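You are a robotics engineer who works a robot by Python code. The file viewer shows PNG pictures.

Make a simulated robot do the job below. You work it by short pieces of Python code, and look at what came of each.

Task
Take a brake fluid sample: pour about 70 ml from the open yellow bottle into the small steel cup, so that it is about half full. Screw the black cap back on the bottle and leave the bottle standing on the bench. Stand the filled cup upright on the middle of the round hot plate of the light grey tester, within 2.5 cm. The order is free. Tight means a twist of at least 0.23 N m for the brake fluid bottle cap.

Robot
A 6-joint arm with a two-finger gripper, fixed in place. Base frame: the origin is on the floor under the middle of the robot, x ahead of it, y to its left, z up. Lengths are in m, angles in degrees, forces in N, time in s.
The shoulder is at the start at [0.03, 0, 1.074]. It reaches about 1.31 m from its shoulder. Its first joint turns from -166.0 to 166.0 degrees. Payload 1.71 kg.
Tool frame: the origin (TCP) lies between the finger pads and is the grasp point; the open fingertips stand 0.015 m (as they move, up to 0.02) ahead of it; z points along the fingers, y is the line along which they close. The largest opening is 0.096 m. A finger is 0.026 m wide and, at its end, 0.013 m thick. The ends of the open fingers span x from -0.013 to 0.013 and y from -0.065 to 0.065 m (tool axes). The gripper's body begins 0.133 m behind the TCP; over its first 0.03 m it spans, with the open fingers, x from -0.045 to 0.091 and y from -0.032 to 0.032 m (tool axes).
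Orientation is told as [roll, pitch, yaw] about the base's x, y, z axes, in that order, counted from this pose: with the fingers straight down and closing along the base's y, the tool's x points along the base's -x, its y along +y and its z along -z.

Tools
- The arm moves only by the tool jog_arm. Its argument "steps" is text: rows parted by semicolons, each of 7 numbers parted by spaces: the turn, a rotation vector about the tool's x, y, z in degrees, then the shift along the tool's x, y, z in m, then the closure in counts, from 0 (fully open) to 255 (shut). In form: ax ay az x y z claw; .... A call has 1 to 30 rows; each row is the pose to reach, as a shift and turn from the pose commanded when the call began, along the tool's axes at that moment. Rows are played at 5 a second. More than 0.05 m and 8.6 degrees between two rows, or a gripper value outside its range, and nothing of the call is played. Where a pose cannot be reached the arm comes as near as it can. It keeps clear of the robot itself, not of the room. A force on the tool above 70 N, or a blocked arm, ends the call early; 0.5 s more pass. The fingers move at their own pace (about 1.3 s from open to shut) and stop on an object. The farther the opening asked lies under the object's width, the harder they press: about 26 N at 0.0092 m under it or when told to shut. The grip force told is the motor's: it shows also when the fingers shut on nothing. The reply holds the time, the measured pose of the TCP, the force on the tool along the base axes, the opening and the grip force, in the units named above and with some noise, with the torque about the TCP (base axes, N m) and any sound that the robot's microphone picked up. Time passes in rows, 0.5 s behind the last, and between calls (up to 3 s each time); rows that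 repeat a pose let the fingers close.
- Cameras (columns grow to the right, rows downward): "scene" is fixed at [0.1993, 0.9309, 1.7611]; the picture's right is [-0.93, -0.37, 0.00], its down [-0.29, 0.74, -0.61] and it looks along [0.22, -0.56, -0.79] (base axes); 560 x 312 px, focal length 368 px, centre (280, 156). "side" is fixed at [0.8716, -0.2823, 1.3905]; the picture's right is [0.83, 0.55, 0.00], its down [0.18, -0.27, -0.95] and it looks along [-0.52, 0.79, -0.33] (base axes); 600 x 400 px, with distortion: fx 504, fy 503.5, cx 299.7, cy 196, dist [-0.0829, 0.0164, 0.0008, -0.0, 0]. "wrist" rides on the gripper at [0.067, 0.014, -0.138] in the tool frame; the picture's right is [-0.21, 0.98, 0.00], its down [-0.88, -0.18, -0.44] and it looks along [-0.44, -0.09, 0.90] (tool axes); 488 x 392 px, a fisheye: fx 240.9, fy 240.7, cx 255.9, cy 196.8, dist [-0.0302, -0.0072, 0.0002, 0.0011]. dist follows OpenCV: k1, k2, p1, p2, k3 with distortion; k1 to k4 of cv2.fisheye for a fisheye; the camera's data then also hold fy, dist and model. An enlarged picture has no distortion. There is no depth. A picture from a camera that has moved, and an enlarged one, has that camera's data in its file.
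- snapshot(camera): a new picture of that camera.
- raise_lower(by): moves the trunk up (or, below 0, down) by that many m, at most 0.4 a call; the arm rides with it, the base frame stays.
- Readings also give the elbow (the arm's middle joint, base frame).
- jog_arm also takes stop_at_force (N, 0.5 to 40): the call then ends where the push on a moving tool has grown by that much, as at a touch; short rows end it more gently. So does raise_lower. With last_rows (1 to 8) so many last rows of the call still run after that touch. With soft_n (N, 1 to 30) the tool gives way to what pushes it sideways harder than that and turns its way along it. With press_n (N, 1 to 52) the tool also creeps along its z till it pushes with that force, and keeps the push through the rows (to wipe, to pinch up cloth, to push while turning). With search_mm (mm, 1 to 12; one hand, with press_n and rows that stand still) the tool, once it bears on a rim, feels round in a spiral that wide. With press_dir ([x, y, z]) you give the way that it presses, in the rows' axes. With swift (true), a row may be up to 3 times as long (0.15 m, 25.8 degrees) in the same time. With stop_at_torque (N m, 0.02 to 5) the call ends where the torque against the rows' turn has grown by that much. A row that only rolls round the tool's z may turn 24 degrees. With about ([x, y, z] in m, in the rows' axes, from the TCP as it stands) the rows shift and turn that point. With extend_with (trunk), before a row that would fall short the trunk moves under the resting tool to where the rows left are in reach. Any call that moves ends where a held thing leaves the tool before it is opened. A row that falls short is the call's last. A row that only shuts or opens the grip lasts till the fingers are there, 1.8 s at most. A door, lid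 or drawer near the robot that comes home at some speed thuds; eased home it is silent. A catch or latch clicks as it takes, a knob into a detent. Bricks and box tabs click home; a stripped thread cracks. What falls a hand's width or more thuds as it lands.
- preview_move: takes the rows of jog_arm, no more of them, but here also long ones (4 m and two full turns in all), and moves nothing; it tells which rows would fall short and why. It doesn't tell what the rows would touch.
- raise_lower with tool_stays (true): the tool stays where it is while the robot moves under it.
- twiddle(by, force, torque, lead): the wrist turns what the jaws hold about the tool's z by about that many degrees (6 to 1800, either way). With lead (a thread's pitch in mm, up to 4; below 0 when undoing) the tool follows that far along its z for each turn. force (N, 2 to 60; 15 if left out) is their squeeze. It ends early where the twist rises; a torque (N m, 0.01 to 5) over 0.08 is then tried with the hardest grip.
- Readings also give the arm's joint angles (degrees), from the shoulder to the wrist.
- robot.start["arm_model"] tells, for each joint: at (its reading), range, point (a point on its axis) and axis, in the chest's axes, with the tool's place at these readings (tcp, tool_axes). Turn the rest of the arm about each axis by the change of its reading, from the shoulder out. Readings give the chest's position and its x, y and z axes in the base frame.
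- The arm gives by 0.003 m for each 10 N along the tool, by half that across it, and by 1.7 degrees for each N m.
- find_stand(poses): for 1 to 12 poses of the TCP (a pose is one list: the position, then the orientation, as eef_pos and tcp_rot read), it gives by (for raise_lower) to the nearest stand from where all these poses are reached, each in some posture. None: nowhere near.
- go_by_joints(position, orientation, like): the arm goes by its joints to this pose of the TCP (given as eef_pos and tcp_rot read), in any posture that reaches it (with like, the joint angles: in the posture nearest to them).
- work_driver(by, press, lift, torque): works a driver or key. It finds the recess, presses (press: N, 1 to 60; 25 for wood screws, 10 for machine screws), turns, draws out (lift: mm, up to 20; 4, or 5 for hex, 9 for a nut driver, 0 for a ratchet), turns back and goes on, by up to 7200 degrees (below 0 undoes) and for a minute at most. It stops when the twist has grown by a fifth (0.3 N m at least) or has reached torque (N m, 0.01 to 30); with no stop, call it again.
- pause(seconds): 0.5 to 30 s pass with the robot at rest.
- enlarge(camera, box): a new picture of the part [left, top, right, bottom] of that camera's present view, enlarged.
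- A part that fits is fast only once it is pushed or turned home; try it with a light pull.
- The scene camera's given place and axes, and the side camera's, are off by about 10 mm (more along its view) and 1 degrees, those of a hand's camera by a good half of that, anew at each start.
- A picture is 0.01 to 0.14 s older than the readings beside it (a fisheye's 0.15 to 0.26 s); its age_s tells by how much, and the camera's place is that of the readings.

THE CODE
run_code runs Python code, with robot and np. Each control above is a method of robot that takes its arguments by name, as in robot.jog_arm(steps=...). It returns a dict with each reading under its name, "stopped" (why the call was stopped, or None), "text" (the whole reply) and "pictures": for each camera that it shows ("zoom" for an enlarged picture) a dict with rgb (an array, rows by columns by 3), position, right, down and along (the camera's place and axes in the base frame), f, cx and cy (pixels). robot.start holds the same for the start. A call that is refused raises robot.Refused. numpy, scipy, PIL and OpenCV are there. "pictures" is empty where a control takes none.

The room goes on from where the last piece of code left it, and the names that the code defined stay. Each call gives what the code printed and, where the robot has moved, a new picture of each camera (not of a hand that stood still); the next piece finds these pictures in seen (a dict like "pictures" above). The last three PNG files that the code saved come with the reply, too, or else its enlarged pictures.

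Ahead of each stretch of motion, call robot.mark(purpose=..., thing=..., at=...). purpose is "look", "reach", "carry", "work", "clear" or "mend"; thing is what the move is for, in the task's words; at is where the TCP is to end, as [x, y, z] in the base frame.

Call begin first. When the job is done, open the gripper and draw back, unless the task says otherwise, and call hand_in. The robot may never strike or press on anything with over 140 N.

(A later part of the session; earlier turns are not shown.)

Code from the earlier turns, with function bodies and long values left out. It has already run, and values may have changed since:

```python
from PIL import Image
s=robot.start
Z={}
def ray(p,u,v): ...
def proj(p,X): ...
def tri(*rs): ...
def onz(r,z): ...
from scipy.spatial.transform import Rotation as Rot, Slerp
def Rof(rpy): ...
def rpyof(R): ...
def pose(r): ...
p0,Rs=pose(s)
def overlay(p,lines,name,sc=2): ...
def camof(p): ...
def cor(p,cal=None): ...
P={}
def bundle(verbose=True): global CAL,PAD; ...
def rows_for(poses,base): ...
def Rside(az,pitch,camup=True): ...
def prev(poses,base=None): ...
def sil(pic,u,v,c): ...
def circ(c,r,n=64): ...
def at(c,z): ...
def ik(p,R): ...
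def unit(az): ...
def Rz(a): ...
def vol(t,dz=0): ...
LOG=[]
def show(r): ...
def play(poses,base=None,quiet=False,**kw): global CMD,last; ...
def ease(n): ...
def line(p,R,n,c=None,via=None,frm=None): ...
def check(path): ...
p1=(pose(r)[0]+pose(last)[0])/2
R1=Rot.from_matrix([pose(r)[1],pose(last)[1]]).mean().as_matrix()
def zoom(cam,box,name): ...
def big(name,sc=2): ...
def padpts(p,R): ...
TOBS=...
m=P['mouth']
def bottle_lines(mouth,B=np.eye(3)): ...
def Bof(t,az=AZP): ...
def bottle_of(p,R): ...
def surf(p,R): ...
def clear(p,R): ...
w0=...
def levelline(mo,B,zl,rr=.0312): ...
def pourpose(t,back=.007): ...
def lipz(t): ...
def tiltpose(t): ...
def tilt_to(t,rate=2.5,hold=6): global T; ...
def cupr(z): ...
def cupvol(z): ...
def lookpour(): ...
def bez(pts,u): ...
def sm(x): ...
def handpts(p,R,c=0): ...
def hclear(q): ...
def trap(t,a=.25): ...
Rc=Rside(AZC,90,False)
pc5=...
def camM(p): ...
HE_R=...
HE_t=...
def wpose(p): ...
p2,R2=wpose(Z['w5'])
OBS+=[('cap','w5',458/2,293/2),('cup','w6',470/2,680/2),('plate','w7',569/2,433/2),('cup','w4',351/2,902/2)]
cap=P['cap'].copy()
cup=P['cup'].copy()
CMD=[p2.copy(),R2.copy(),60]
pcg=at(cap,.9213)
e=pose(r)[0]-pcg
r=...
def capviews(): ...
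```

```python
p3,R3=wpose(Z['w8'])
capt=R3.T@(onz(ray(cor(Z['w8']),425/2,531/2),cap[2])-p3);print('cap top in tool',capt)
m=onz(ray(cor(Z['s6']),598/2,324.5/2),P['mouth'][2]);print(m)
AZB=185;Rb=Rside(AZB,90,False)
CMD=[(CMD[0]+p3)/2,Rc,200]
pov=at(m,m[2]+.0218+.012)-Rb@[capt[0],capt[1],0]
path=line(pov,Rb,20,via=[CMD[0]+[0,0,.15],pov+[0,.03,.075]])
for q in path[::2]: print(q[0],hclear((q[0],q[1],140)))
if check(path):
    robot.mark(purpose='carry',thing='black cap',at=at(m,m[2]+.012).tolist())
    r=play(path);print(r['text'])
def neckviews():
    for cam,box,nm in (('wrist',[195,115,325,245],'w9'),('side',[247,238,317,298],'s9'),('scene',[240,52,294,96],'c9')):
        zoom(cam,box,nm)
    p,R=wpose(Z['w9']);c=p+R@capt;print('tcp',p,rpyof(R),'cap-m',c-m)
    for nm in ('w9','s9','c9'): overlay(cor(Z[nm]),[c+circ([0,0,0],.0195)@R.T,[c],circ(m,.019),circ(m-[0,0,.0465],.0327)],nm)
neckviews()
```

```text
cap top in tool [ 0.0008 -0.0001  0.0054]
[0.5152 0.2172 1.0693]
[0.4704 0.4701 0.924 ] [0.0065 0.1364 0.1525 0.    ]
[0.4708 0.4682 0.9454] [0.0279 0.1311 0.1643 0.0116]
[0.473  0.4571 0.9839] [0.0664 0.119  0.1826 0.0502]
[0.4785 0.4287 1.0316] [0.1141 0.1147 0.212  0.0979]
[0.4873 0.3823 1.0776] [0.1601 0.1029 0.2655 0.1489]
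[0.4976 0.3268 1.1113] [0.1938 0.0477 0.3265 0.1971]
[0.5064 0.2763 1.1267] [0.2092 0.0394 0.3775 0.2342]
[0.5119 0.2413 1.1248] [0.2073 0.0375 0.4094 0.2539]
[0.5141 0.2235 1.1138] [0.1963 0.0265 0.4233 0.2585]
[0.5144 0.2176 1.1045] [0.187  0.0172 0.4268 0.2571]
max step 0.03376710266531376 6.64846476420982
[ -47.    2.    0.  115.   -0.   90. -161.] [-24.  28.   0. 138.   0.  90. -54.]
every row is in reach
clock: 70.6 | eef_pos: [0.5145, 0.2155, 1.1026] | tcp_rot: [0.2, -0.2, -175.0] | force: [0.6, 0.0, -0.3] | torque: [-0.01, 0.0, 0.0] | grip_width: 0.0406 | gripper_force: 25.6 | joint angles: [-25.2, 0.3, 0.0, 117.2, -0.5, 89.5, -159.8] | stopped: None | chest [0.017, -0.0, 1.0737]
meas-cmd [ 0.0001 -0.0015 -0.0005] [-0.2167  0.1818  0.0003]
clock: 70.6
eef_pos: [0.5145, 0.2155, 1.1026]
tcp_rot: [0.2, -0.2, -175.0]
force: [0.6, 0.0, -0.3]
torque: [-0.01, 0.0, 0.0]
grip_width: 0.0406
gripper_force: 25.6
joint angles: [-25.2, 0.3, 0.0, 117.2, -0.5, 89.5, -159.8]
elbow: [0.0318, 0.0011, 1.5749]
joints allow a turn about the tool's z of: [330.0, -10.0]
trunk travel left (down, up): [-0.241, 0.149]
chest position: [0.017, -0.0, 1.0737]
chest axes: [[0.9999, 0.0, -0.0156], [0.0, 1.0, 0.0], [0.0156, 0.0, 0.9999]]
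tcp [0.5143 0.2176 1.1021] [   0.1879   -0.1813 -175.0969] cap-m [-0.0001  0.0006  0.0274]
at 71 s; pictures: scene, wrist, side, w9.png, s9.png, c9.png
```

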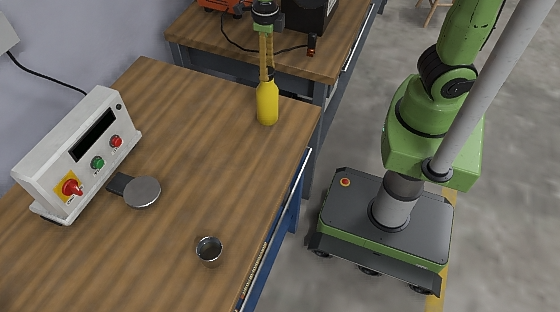

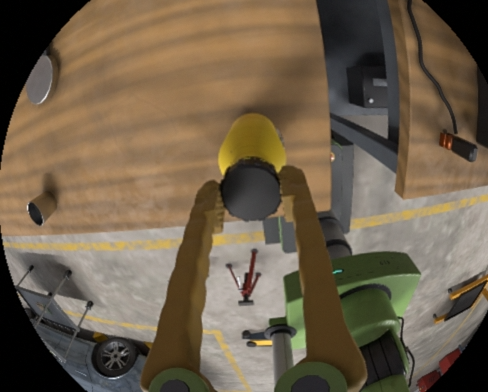

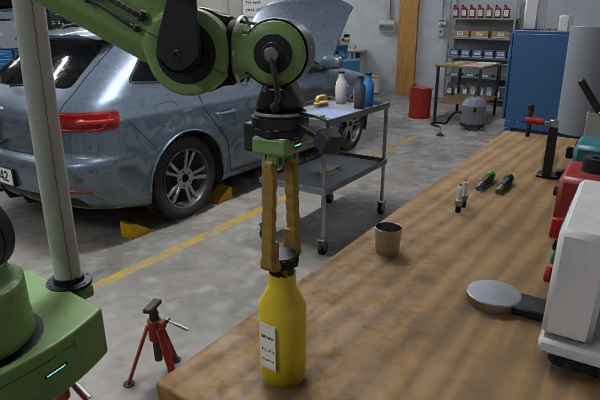

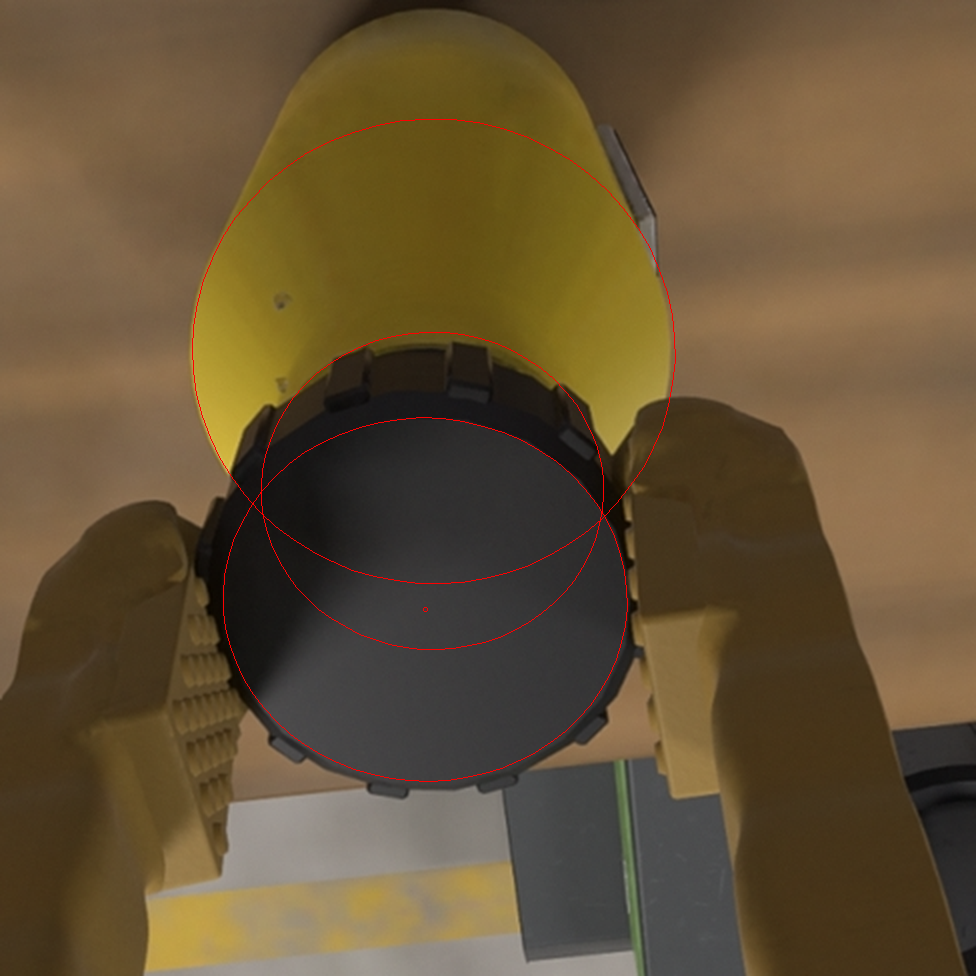

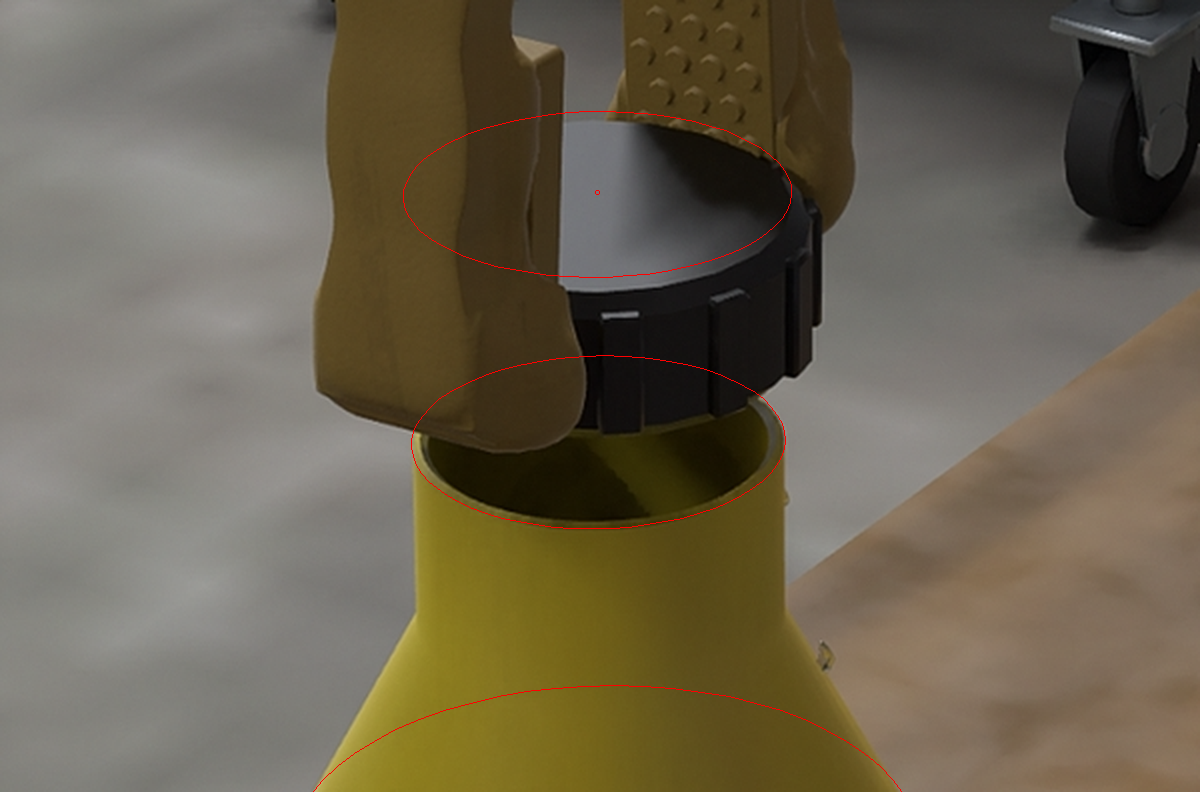

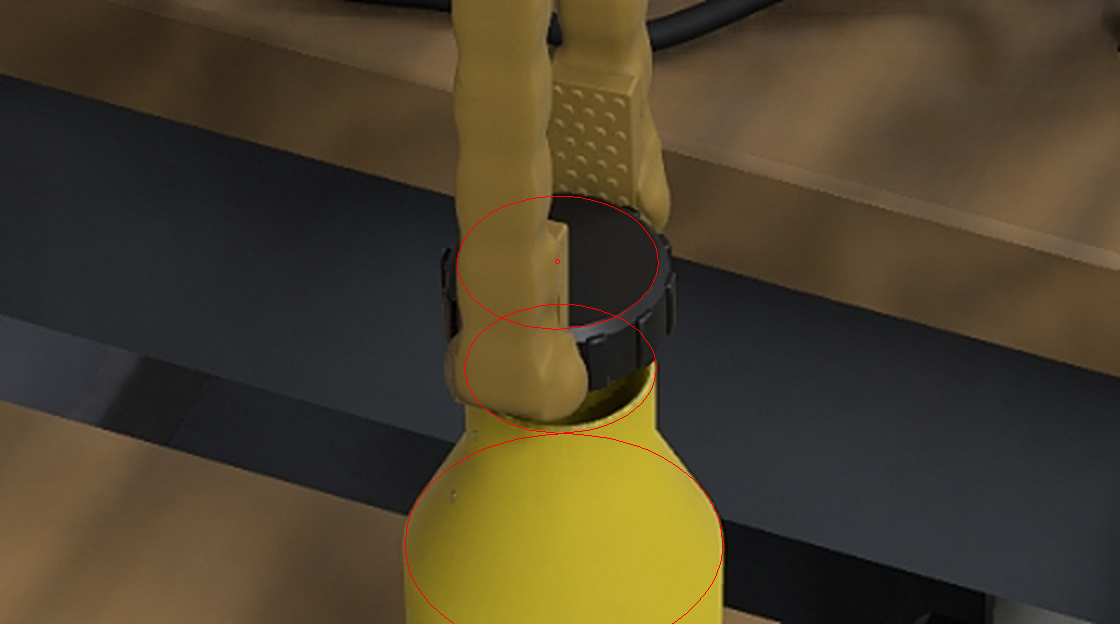

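```python
tgt=CMD[0]+[-.0004,.0003,-.026]
r=play(line(tgt,Rb,12),stop_at_force=4);print(r['text'])
neckviews()
```

```text
clock: 72.3 | eef_pos: [0.5146, 0.2167, 1.0956] | tcp_rot: [0.1, -0.3, -175.0] | force: [-0.2, 0.6, 1.8] | torque: [0.05, 0.01, 0.06] | grip_width: 0.0406 | gripper_force: 26.1 | joint angles: [-25.1, 0.8, 0.0, 118.2, -0.4, 89.5, -159.8] | stopped: stopped in row 6: the force on the tool changed by as much as was asked; the commanded pose now lies on the row's line, as far along as the tool got | chest [0.017, -0.0, 1.0737]
meas-cmd [ 0.0006 -0.0006  0.0185] [-0.1258  0.2901  0.0003]
clock: 72.3
eef_pos: [0.5146, 0.2167, 1.0956]
tcp_rot: [0.1, -0.3, -175.0]
force: [-0.2, 0.6, 1.8]
torque: [0.05, 0.01, 0.06]
grip_width: 0.0406
gripper_force: 26.1
joint angles: [-25.1, 0.8, 0.0, 118.2, -0.4, 89.5, -159.8]
elbow: [0.0378, 0.0003, 1.5731]
joints allow a turn about the tool's z of: [330.0, -10.0]
trunk travel left (down, up): [-0.241, 0.149]
chest position: [0.017, -0.0, 1.0737]
chest axes: [[0.9999, 0.0, -0.0155], [0.0, 1.0, 0.0], [0.0155, 0.0, 0.9999]]
stopped in row 6: the force on the tool changed by as much as was asked; the commanded pose now lies on the row's line, as far along as the tool got
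tcp [0.5134 0.2168 1.0936] [   0.0654   -0.2452 -175.0858] cap-m [-0.001  -0.0002  0.0189]
at 72 s; pictures: scene, wrist, side, w9.png, s9.png, c9.png
```

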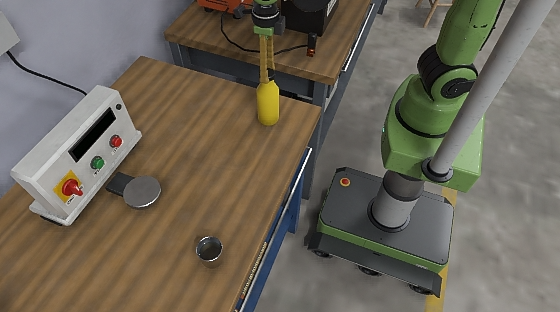

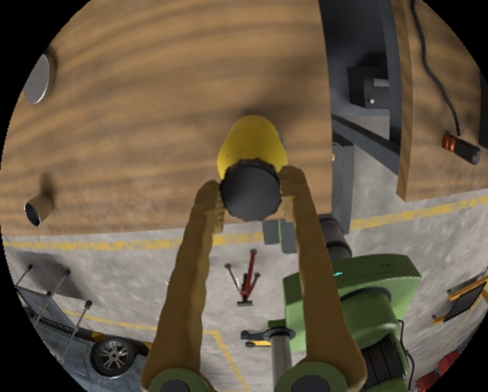

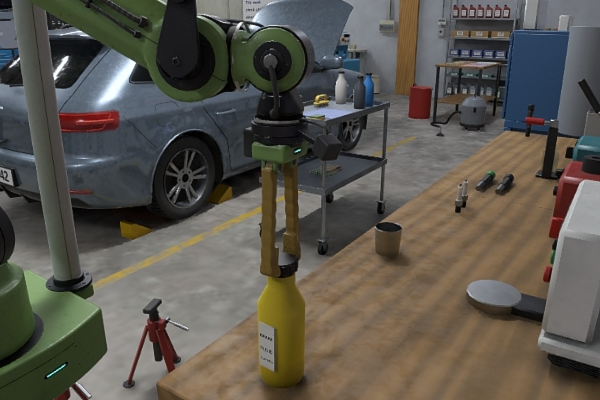

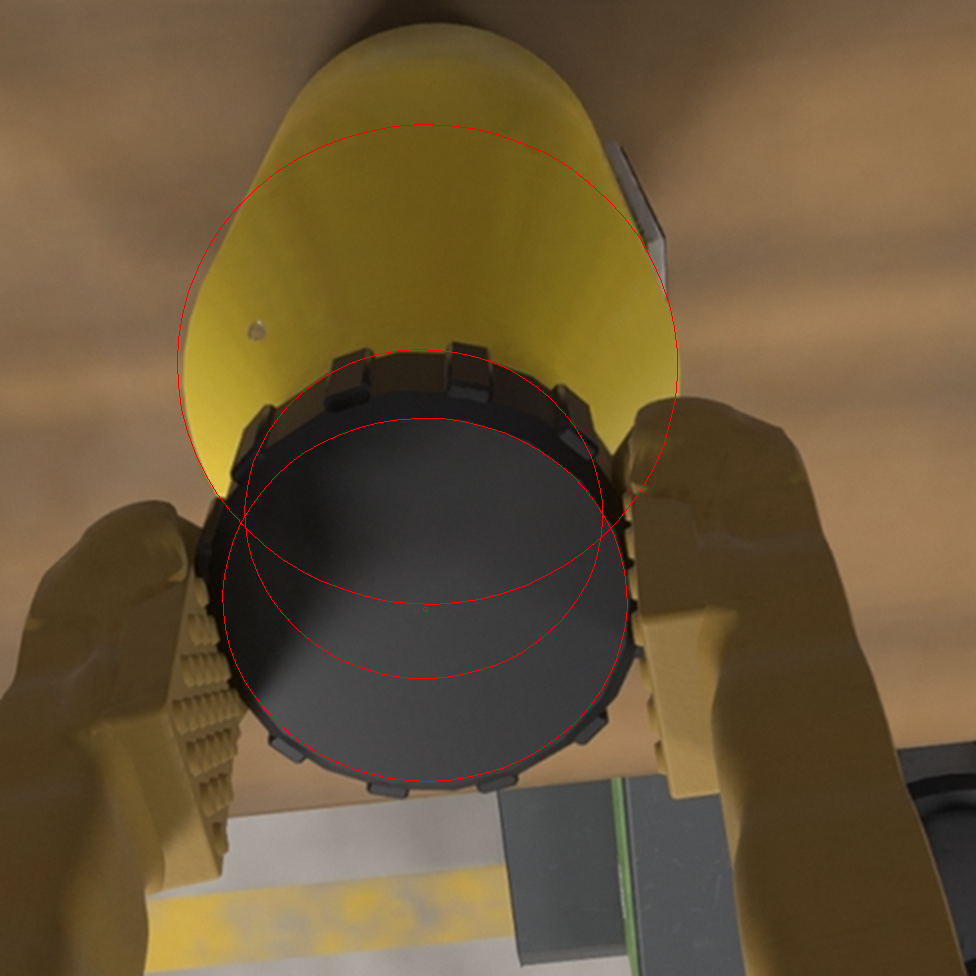

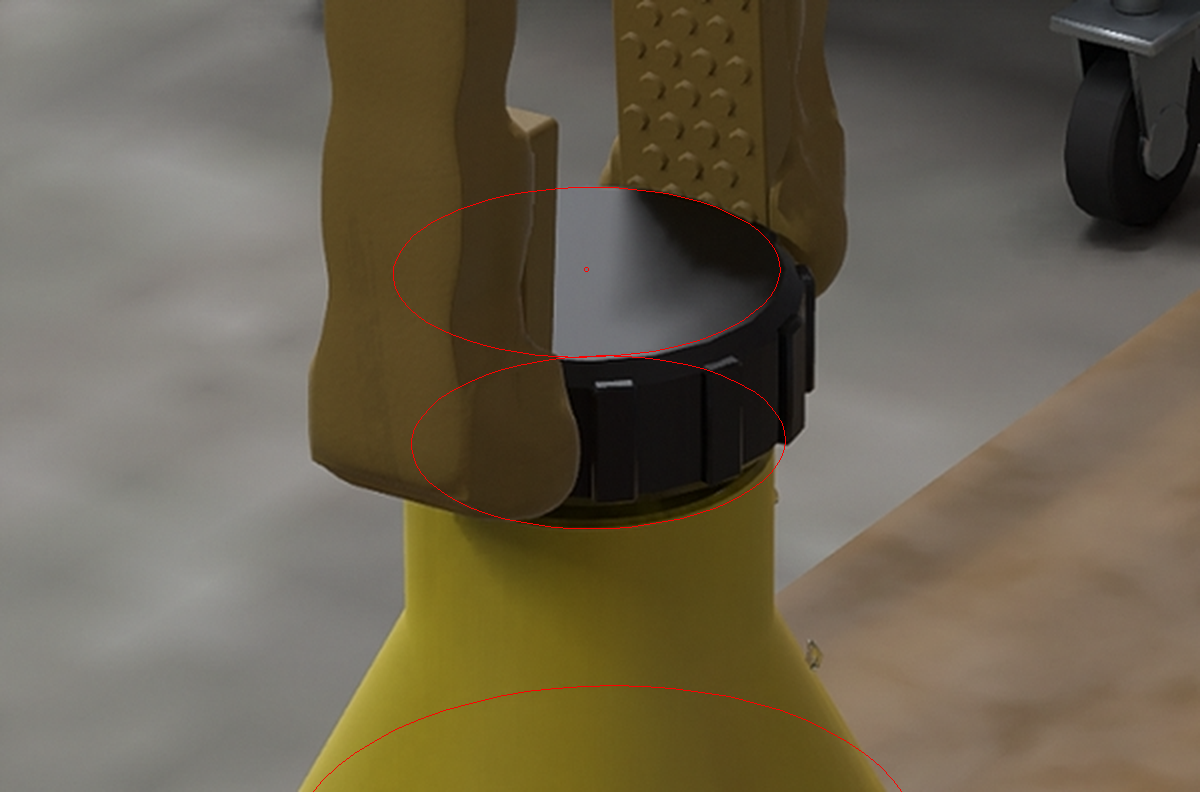

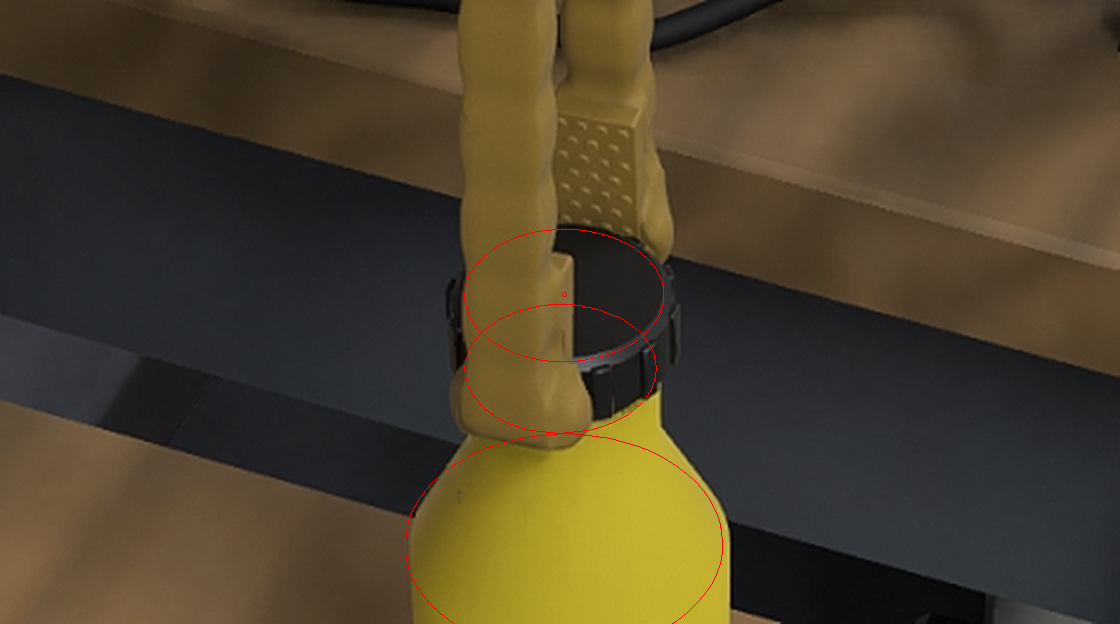

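```python
zoom('side',[220,245,360,395],'s2');overlay(cor(Z['s2']),bottle_lines(m),'s2')
zoom('scene',[232,60,302,135],'c2');overlay(cor(Z['c2']),bottle_lines(m),'c2')
p=zoom('side',[260,255,306,287],'s10');a=(np.clip(p['rgb']/255.,0,1)**.55*255).astype(np.uint8);Image.fromarray(a).resize((1200,792),Image.LANCZOS).save('s10.png')
r=robot.pause(seconds=.6);show(r)
```

```text
clock: 72.9 | eef_pos: [0.5146, 0.2167, 1.0956] | tcp_rot: [0.1, -0.3, -175.0] | force: [0.0, 0.2, 1.5] | mean force: [-0.84, 0.2, 1.15] | torque: [0.01, 0.03, 0.02] | grip_width: 0.0406 | gripper_force: 25.6 | joint angles: [-25.1, 0.8, 0.0, 118.2, -0.4, 89.5, -159.8] | stopped: None | chest [0.017, -0.0, 1.0737]
at 73 s; pictures: scene, wrist, side, s2.png, c2.png, s10.png
```

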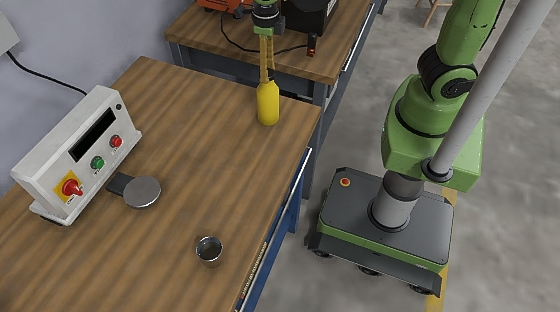

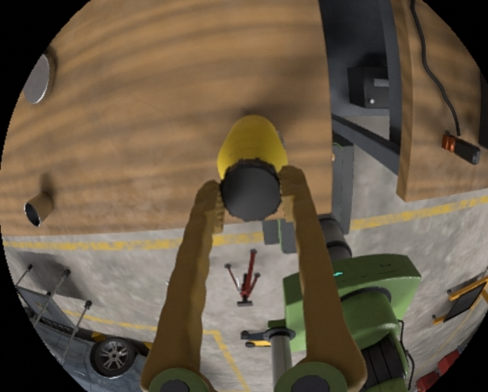

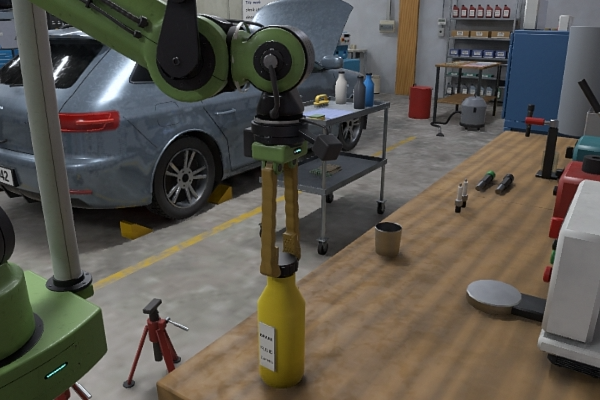

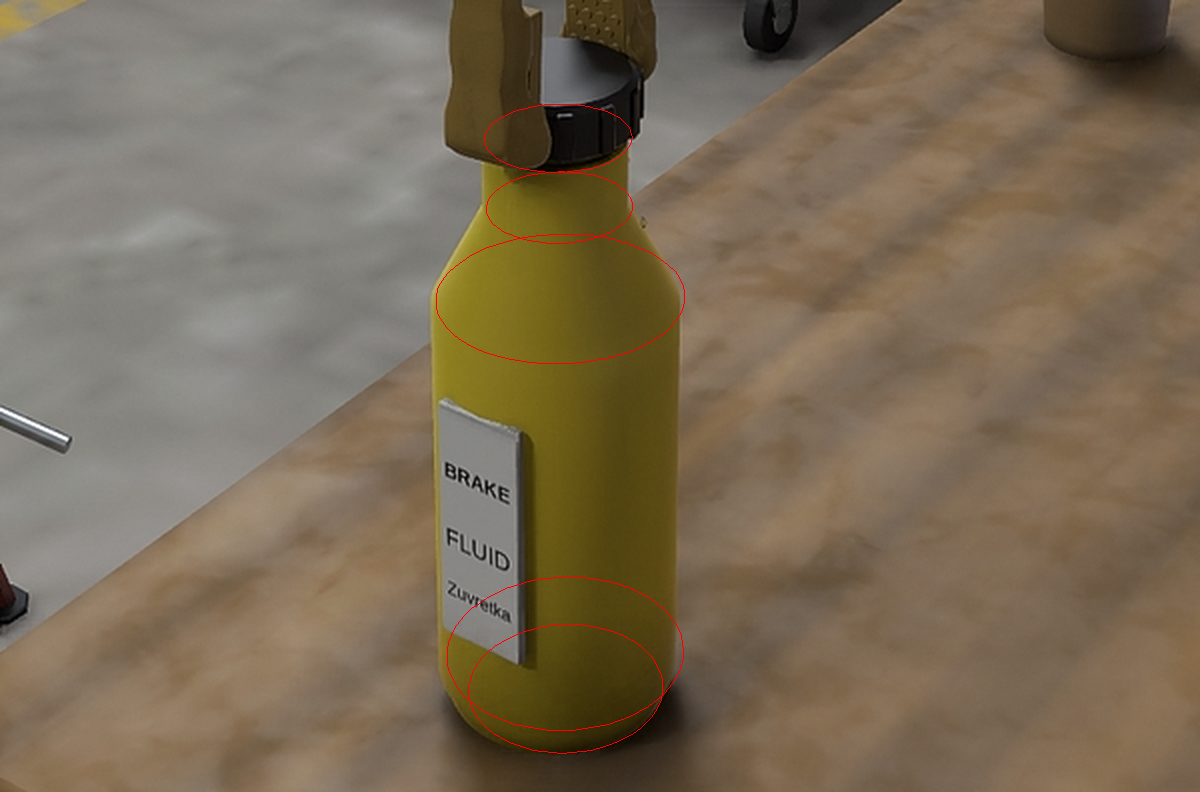

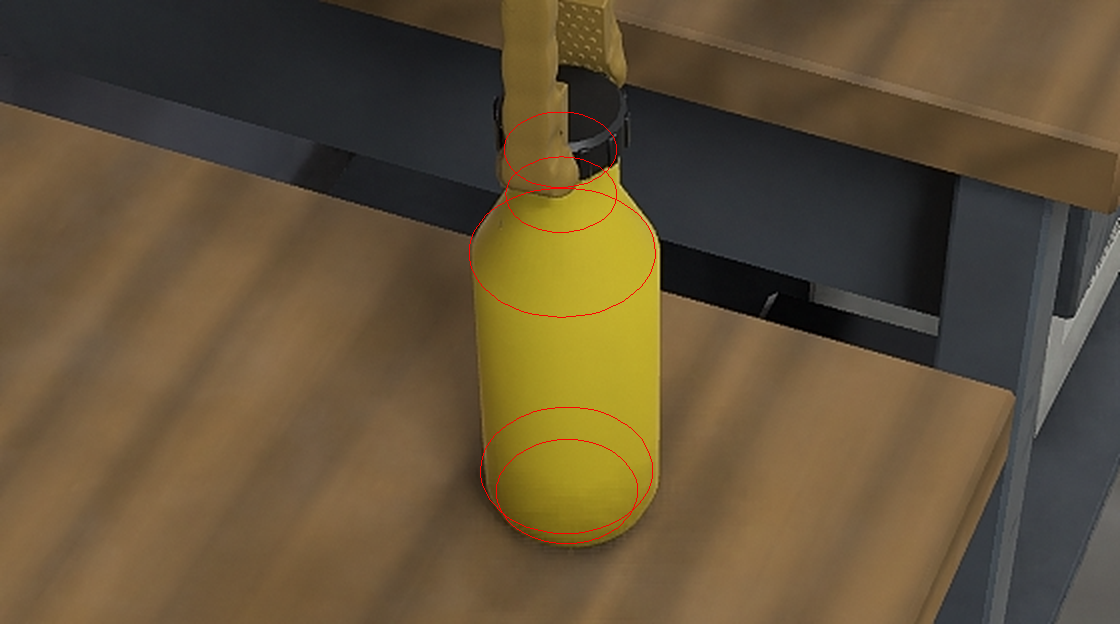

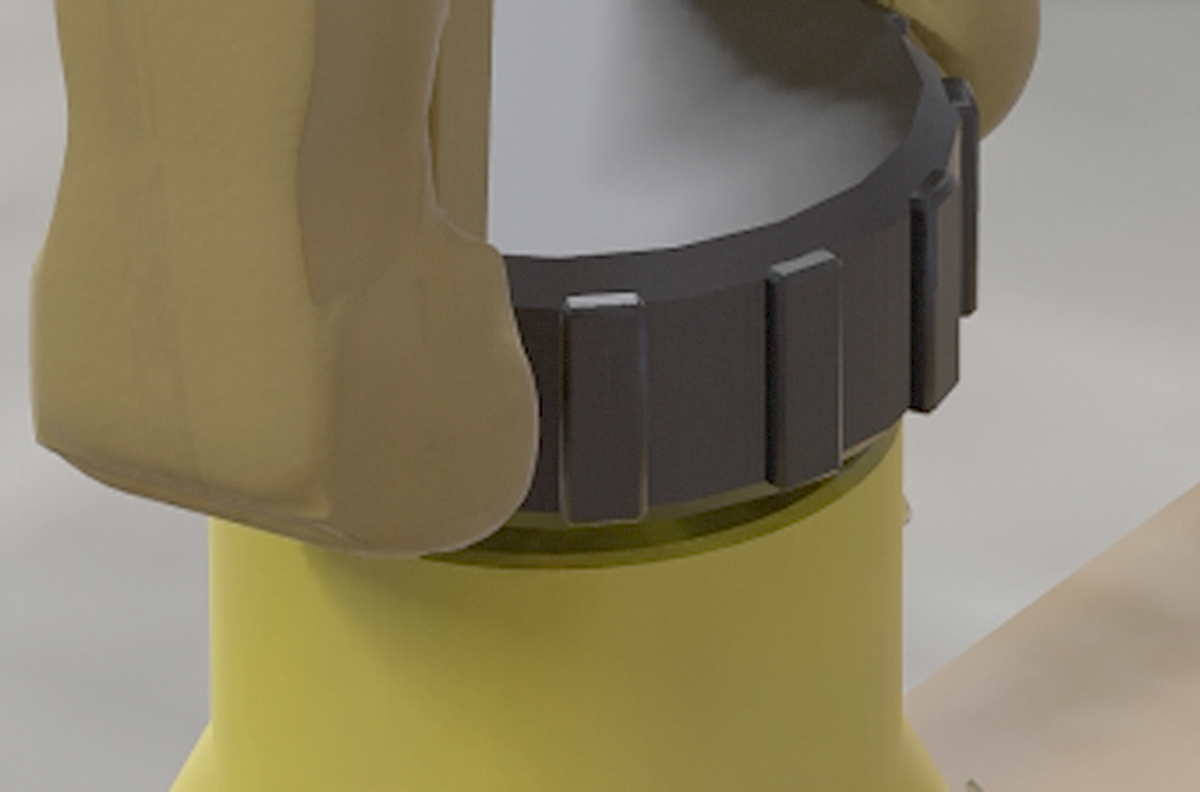

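```python
def screw(angles,press,tq,c=200):
    global last
    r=robot.jog_arm(steps='; '.join('0 0 %.2f 0 0 0 %d'%(a,c) for a in angles),press_n=press,stop_at_torque=tq,about=[.0007,0,0])
    last=r;LOG.append(r);print(r['text']);return r
robot.mark(purpose='work',thing='black cap',at=[.5146,.2167,1.092])
r=screw([0,0,3]+list(3+8.3*np.arange(1,28)),16,.3)
def botviews():
    zoom('side',[220,245,360,395],'s2');overlay(cor(Z['s2']),bottle_lines(m),'s2')
    p=zoom('side',[255,250,311,290],'s10');a=(np.clip(p['rgb']/255.,0,1)**.55*255).astype(np.uint8);Image.fromarray(a).resize((1200,792),Image.LANCZOS).save('s10.png')
    zoom('wrist',[195,115,325,245],'w9')
botviews()
```

```text
clock: 79.3
eef_pos: [0.5146, 0.2164, 1.0924]
tcp_rot: [-0.1, 0.3, -41.7]
force: [-3.2, 1.2, 14.1]
torque: [0.01, 0.04, 0.06]
grip_width: 0.0406
gripper_force: 26.4
joint angles: [-25.0, 1.1, 0.0, 118.7, -0.1, 89.4, 66.7]
elbow: [0.0396, 0.0019, 1.5724]
joints allow a turn about the tool's z of: [100.0, -230.0]
trunk travel left (down, up): [-0.241, 0.149]
chest position: [0.0161, -0.0004, 1.0743]
chest axes: [[0.9999, 0.0, -0.0148], [0.0, 1.0, 0.0], [0.0148, 0.0, 0.9999]]
at 79 s; pictures: scene, wrist, side, s2.png, s10.png, w9.png
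```

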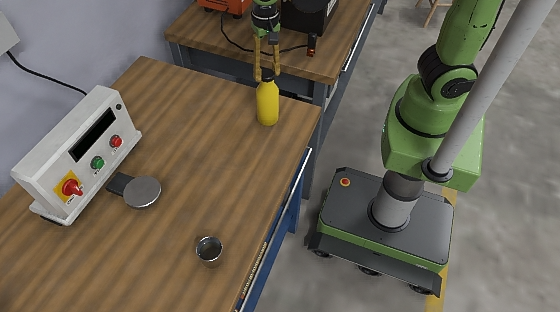

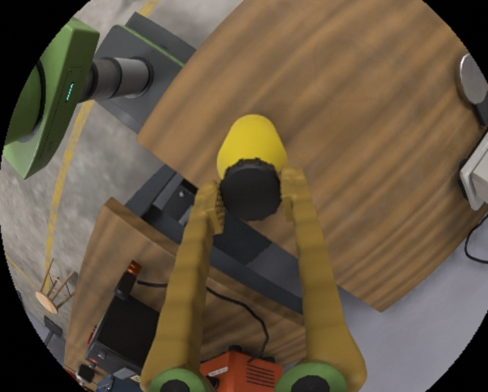

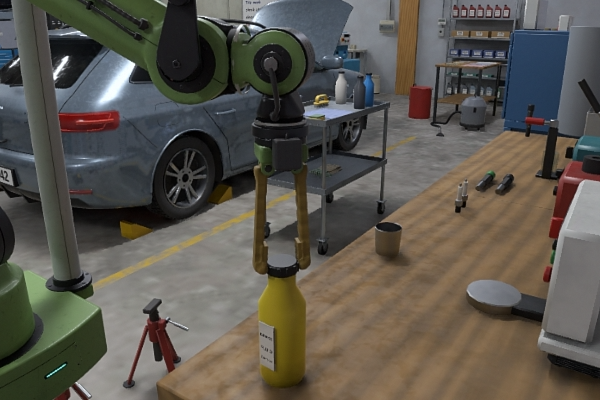

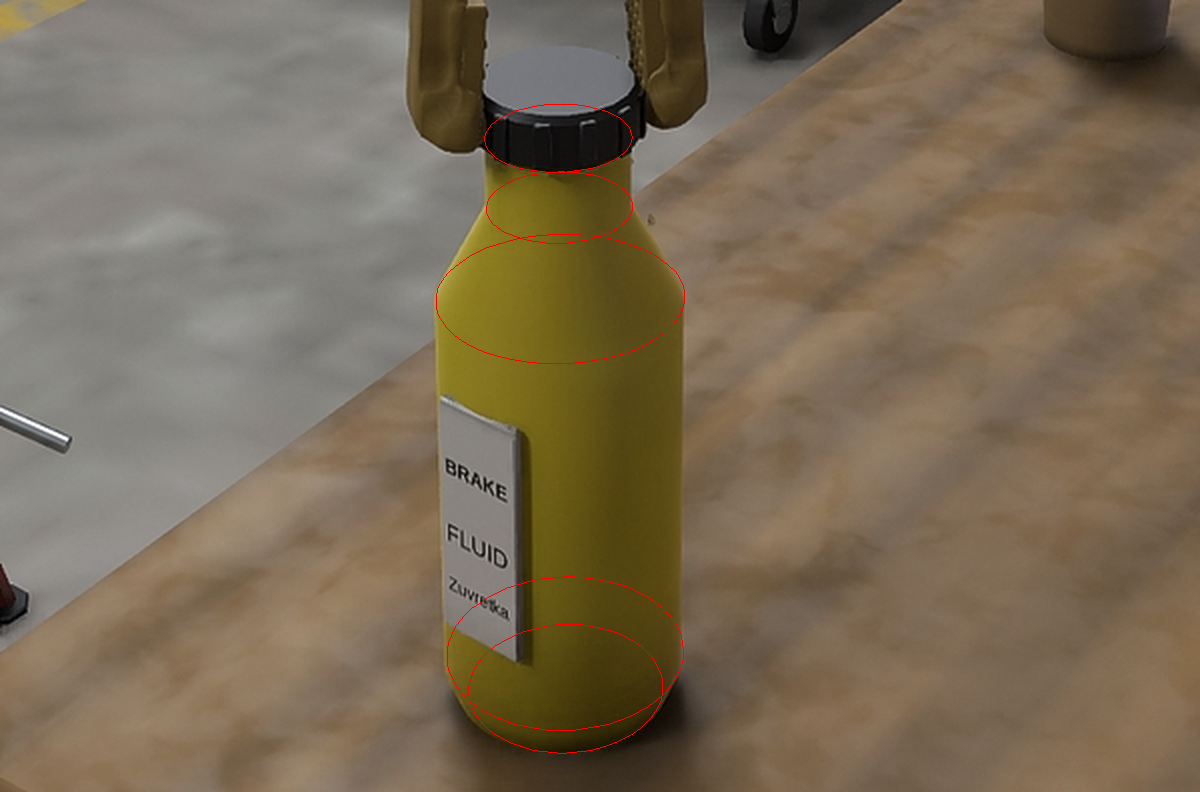

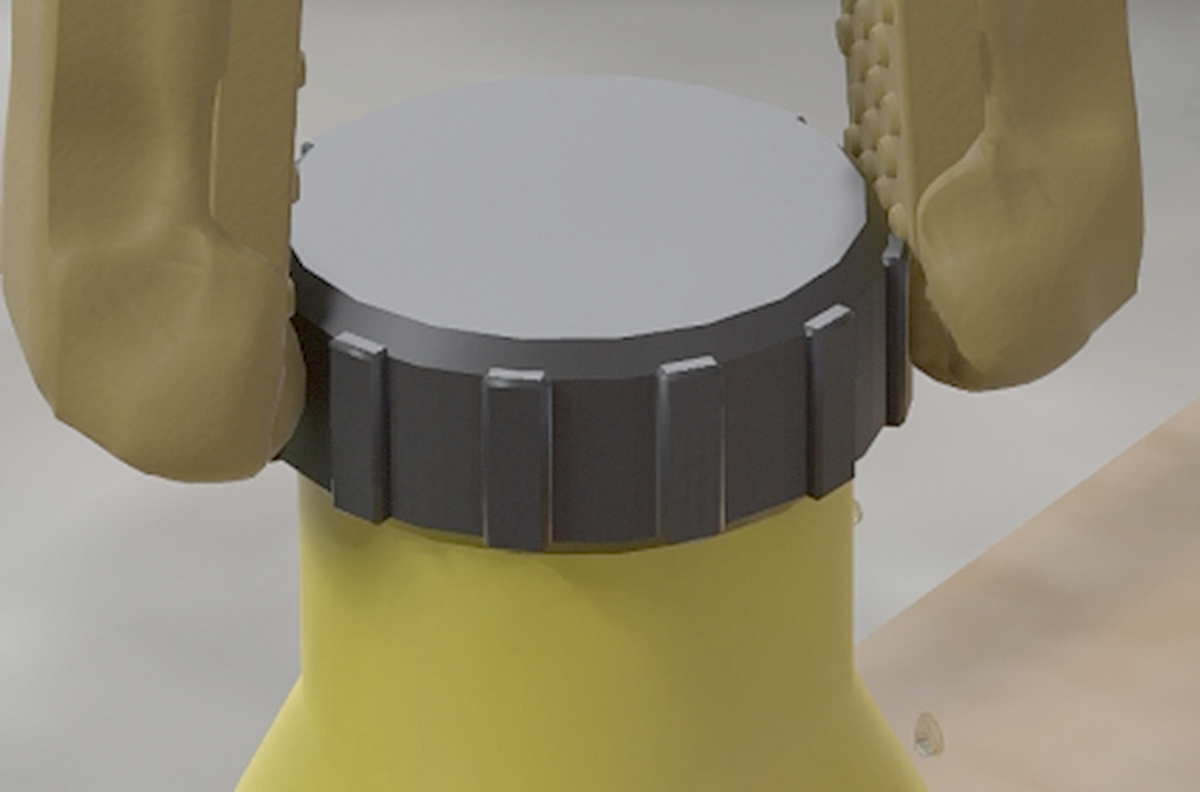

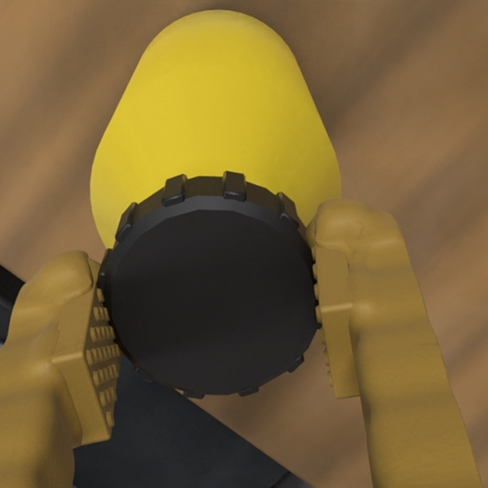

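```python
r=screw(list(4*np.arange(1,26)),20,.26);print(r['stopped'])
botviews()
```

```text
clock: 87.0
eef_pos: [0.5145, 0.216, 1.0919]
tcp_rot: [-0.1, -0.2, -141.7]
force: [0.8, -0.2, 20.0]
torque: [-0.06, -0.06, 0.26]
grip_width: 0.0406
gripper_force: 25.9
joint angles: [-25.1, 1.0, 0.0, 118.7, -0.4, 89.3, 166.8]
elbow: [0.0396, 0.0019, 1.5724]
joints allow a turn about the tool's z of: [0.0, -330.0]
trunk travel left (down, up): [-0.241, 0.149]
chest position: [0.0163, -0.0006, 1.0744]
chest axes: [[0.9999, 0.0, -0.015], [0.0, 1.0, 0.0002], [0.015, -0.0002, 0.9999]]
None
at 87 s; pictures: scene, wrist, side, s2.png, s10.png, w9.png
```

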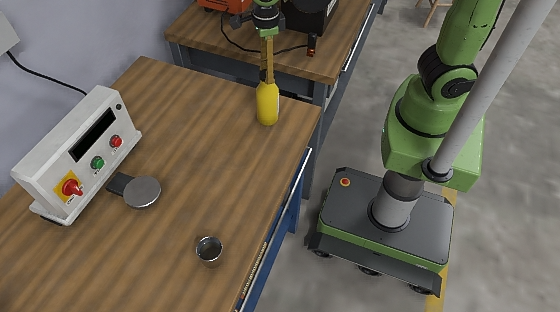

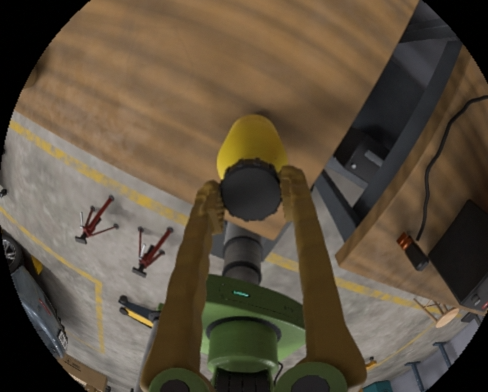

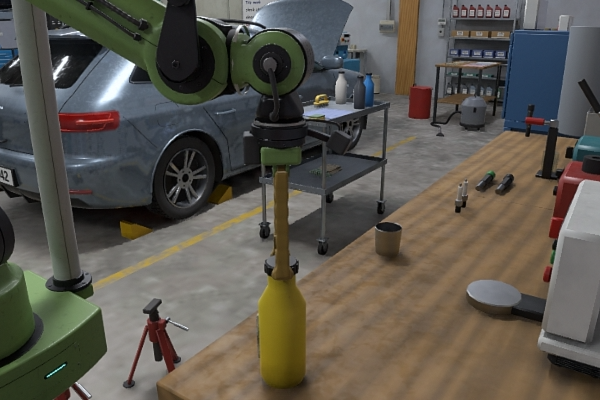

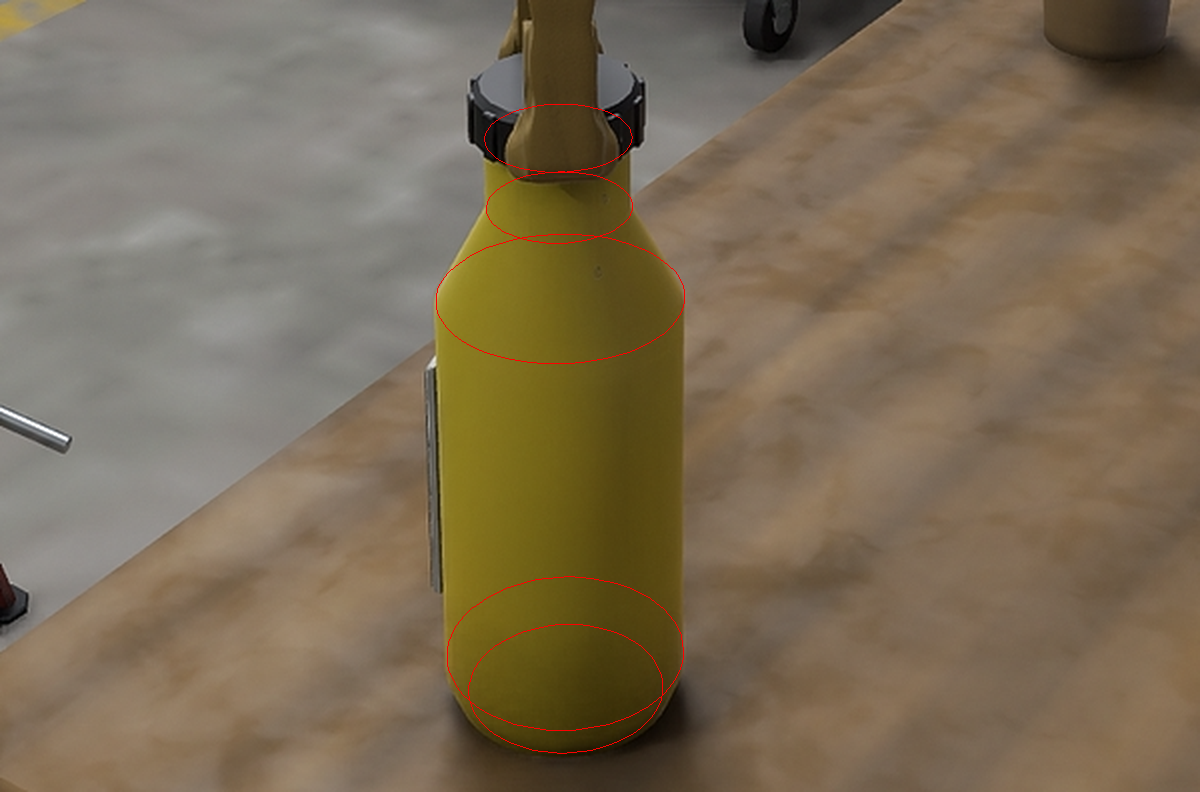

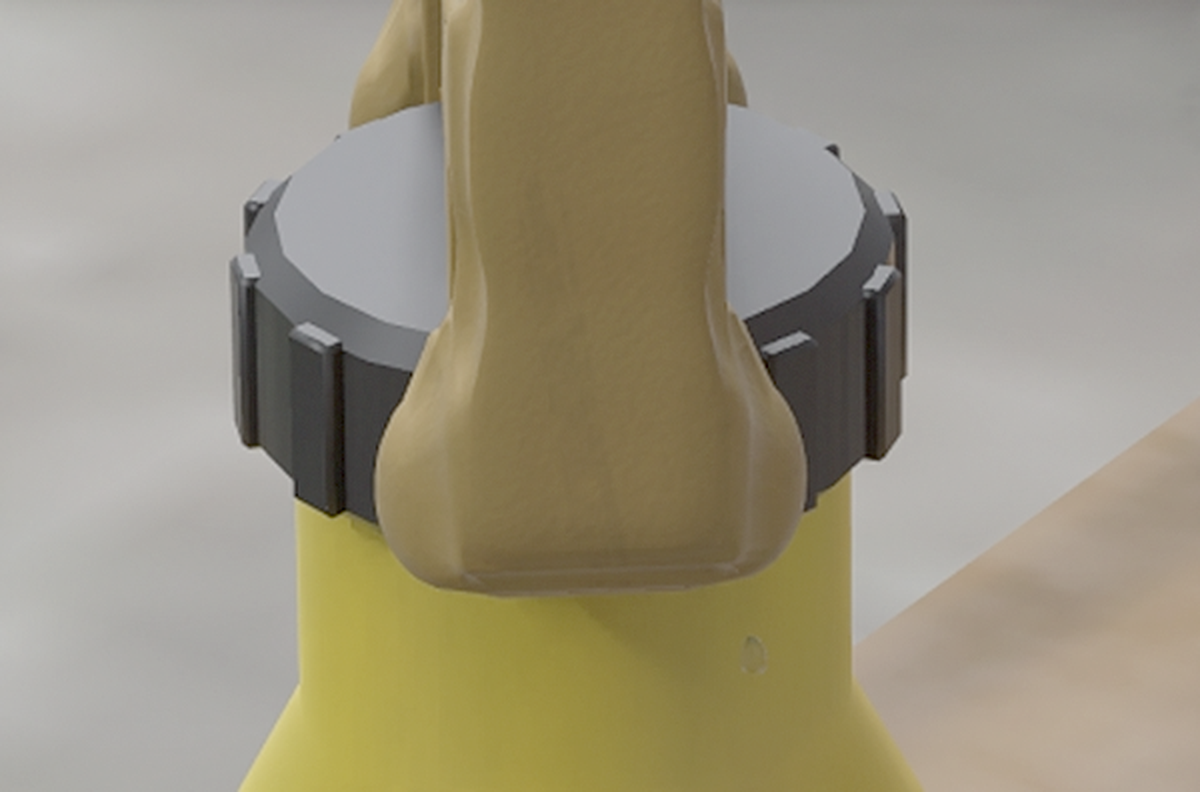

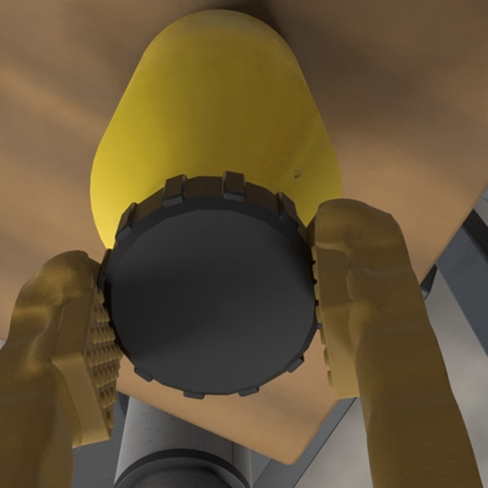

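```python
print(robot.snapshot(camera='side').keys())
TQ=[]
for i in range(5):
    r=robot.pause(seconds=.5);TQ.append(r['torque']);print(r['clock'],r['torque'],r['mean force'])
print(np.mean(TQ,0))
print([x['torque'][2] for x in LOG])
```

```text
dict_keys(['stopped', 'text', 'taken', 'pictures'])
87.5 [-0.05, -0.02, 0.21] [1.02, -0.36, 20.36]
88.0 [-0.08, -0.01, 0.19] [0.29, -0.37, 20.35]
88.6 [-0.07, -0.01, 0.19] [0.1, -0.48, 20.7]
89.1 [-0.04, -0.03, 0.11] [0.57, -0.12, 20.38]
89.6 [-0.03, -0.01, 0.15] [0.79, -0.3, 20.66]
[-0.054 -0.016  0.17 ]
[0.01, 0.05, -0.03, 0.01, 0.0, 0.0, -0.02, -0.02, 0.0, -0.02, 0.01, -0.01, 0.01, 0.01, 0.01, 0.0, 0.06, 0.06, 0.26]
at 90 s; pictures: scene, wrist, side
```

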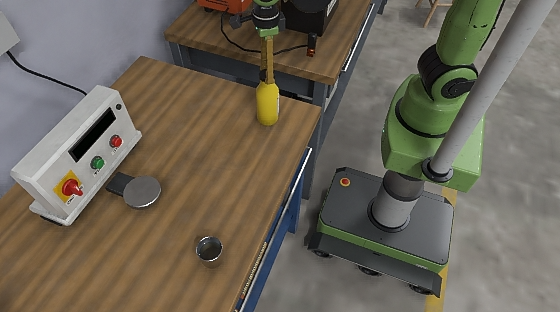

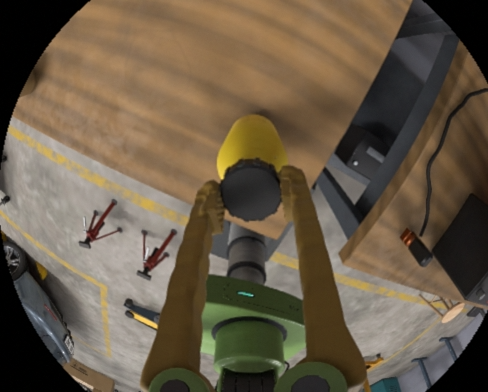

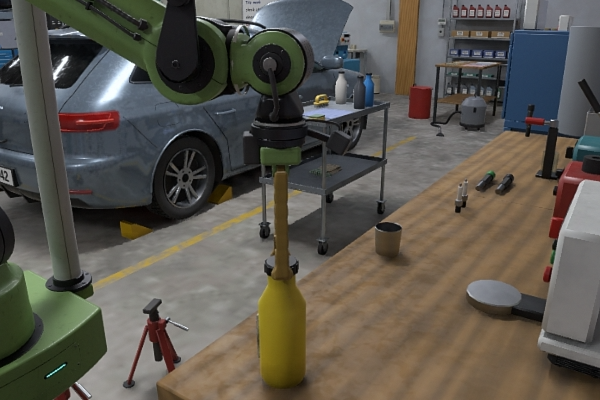

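```python
robot.mark(purpose='work',thing='black cap',at=[.5146,.2162,1.092])
r=robot.jog_arm(steps='0 0 0 0 0 -0.003 200; 0 0 0 0 0 -0.0057 200');show(r)
if r['force'][2]<5:
    r=robot.jog_arm(steps='; '.join('0 0 %.2f 0 0 0 200'%(-65*u) for u in ease(8)));show(r)
last=r
botviews()
```

```text
clock: 90.1 | eef_pos: [0.5135, 0.2168, 1.0916] | tcp_rot: [0.0, -0.2, -142.2] | force: [-0.2, -0.4, 1.8] | torque: [-0.05, 0.03, 0.05] | grip_width: 0.0406 | gripper_force: 25.8 | joint angles: [-25.1, 0.9, 0.0, 118.7, -0.3, 89.3, 167.2] | stopped: None | chest [0.016, 0.0006, 1.075]
clock: 92.0 | eef_pos: [0.5131, 0.2165, 1.0916] | tcp_rot: [-0.2, -0.1, -77.4] | force: [-0.6, 0.0, 4.1] | torque: [-0.01, -0.02, -0.09] | grip_width: 0.0406 | gripper_force: 25.6 | joint angles: [-25.1, 0.9, 0.0, 118.7, -0.4, 89.3, 102.4] | stopped: None | chest [0.016, 0.0005, 1.0752]
at 92 s; pictures: scene, wrist, side, s2.png, s10.png, w9.png
```

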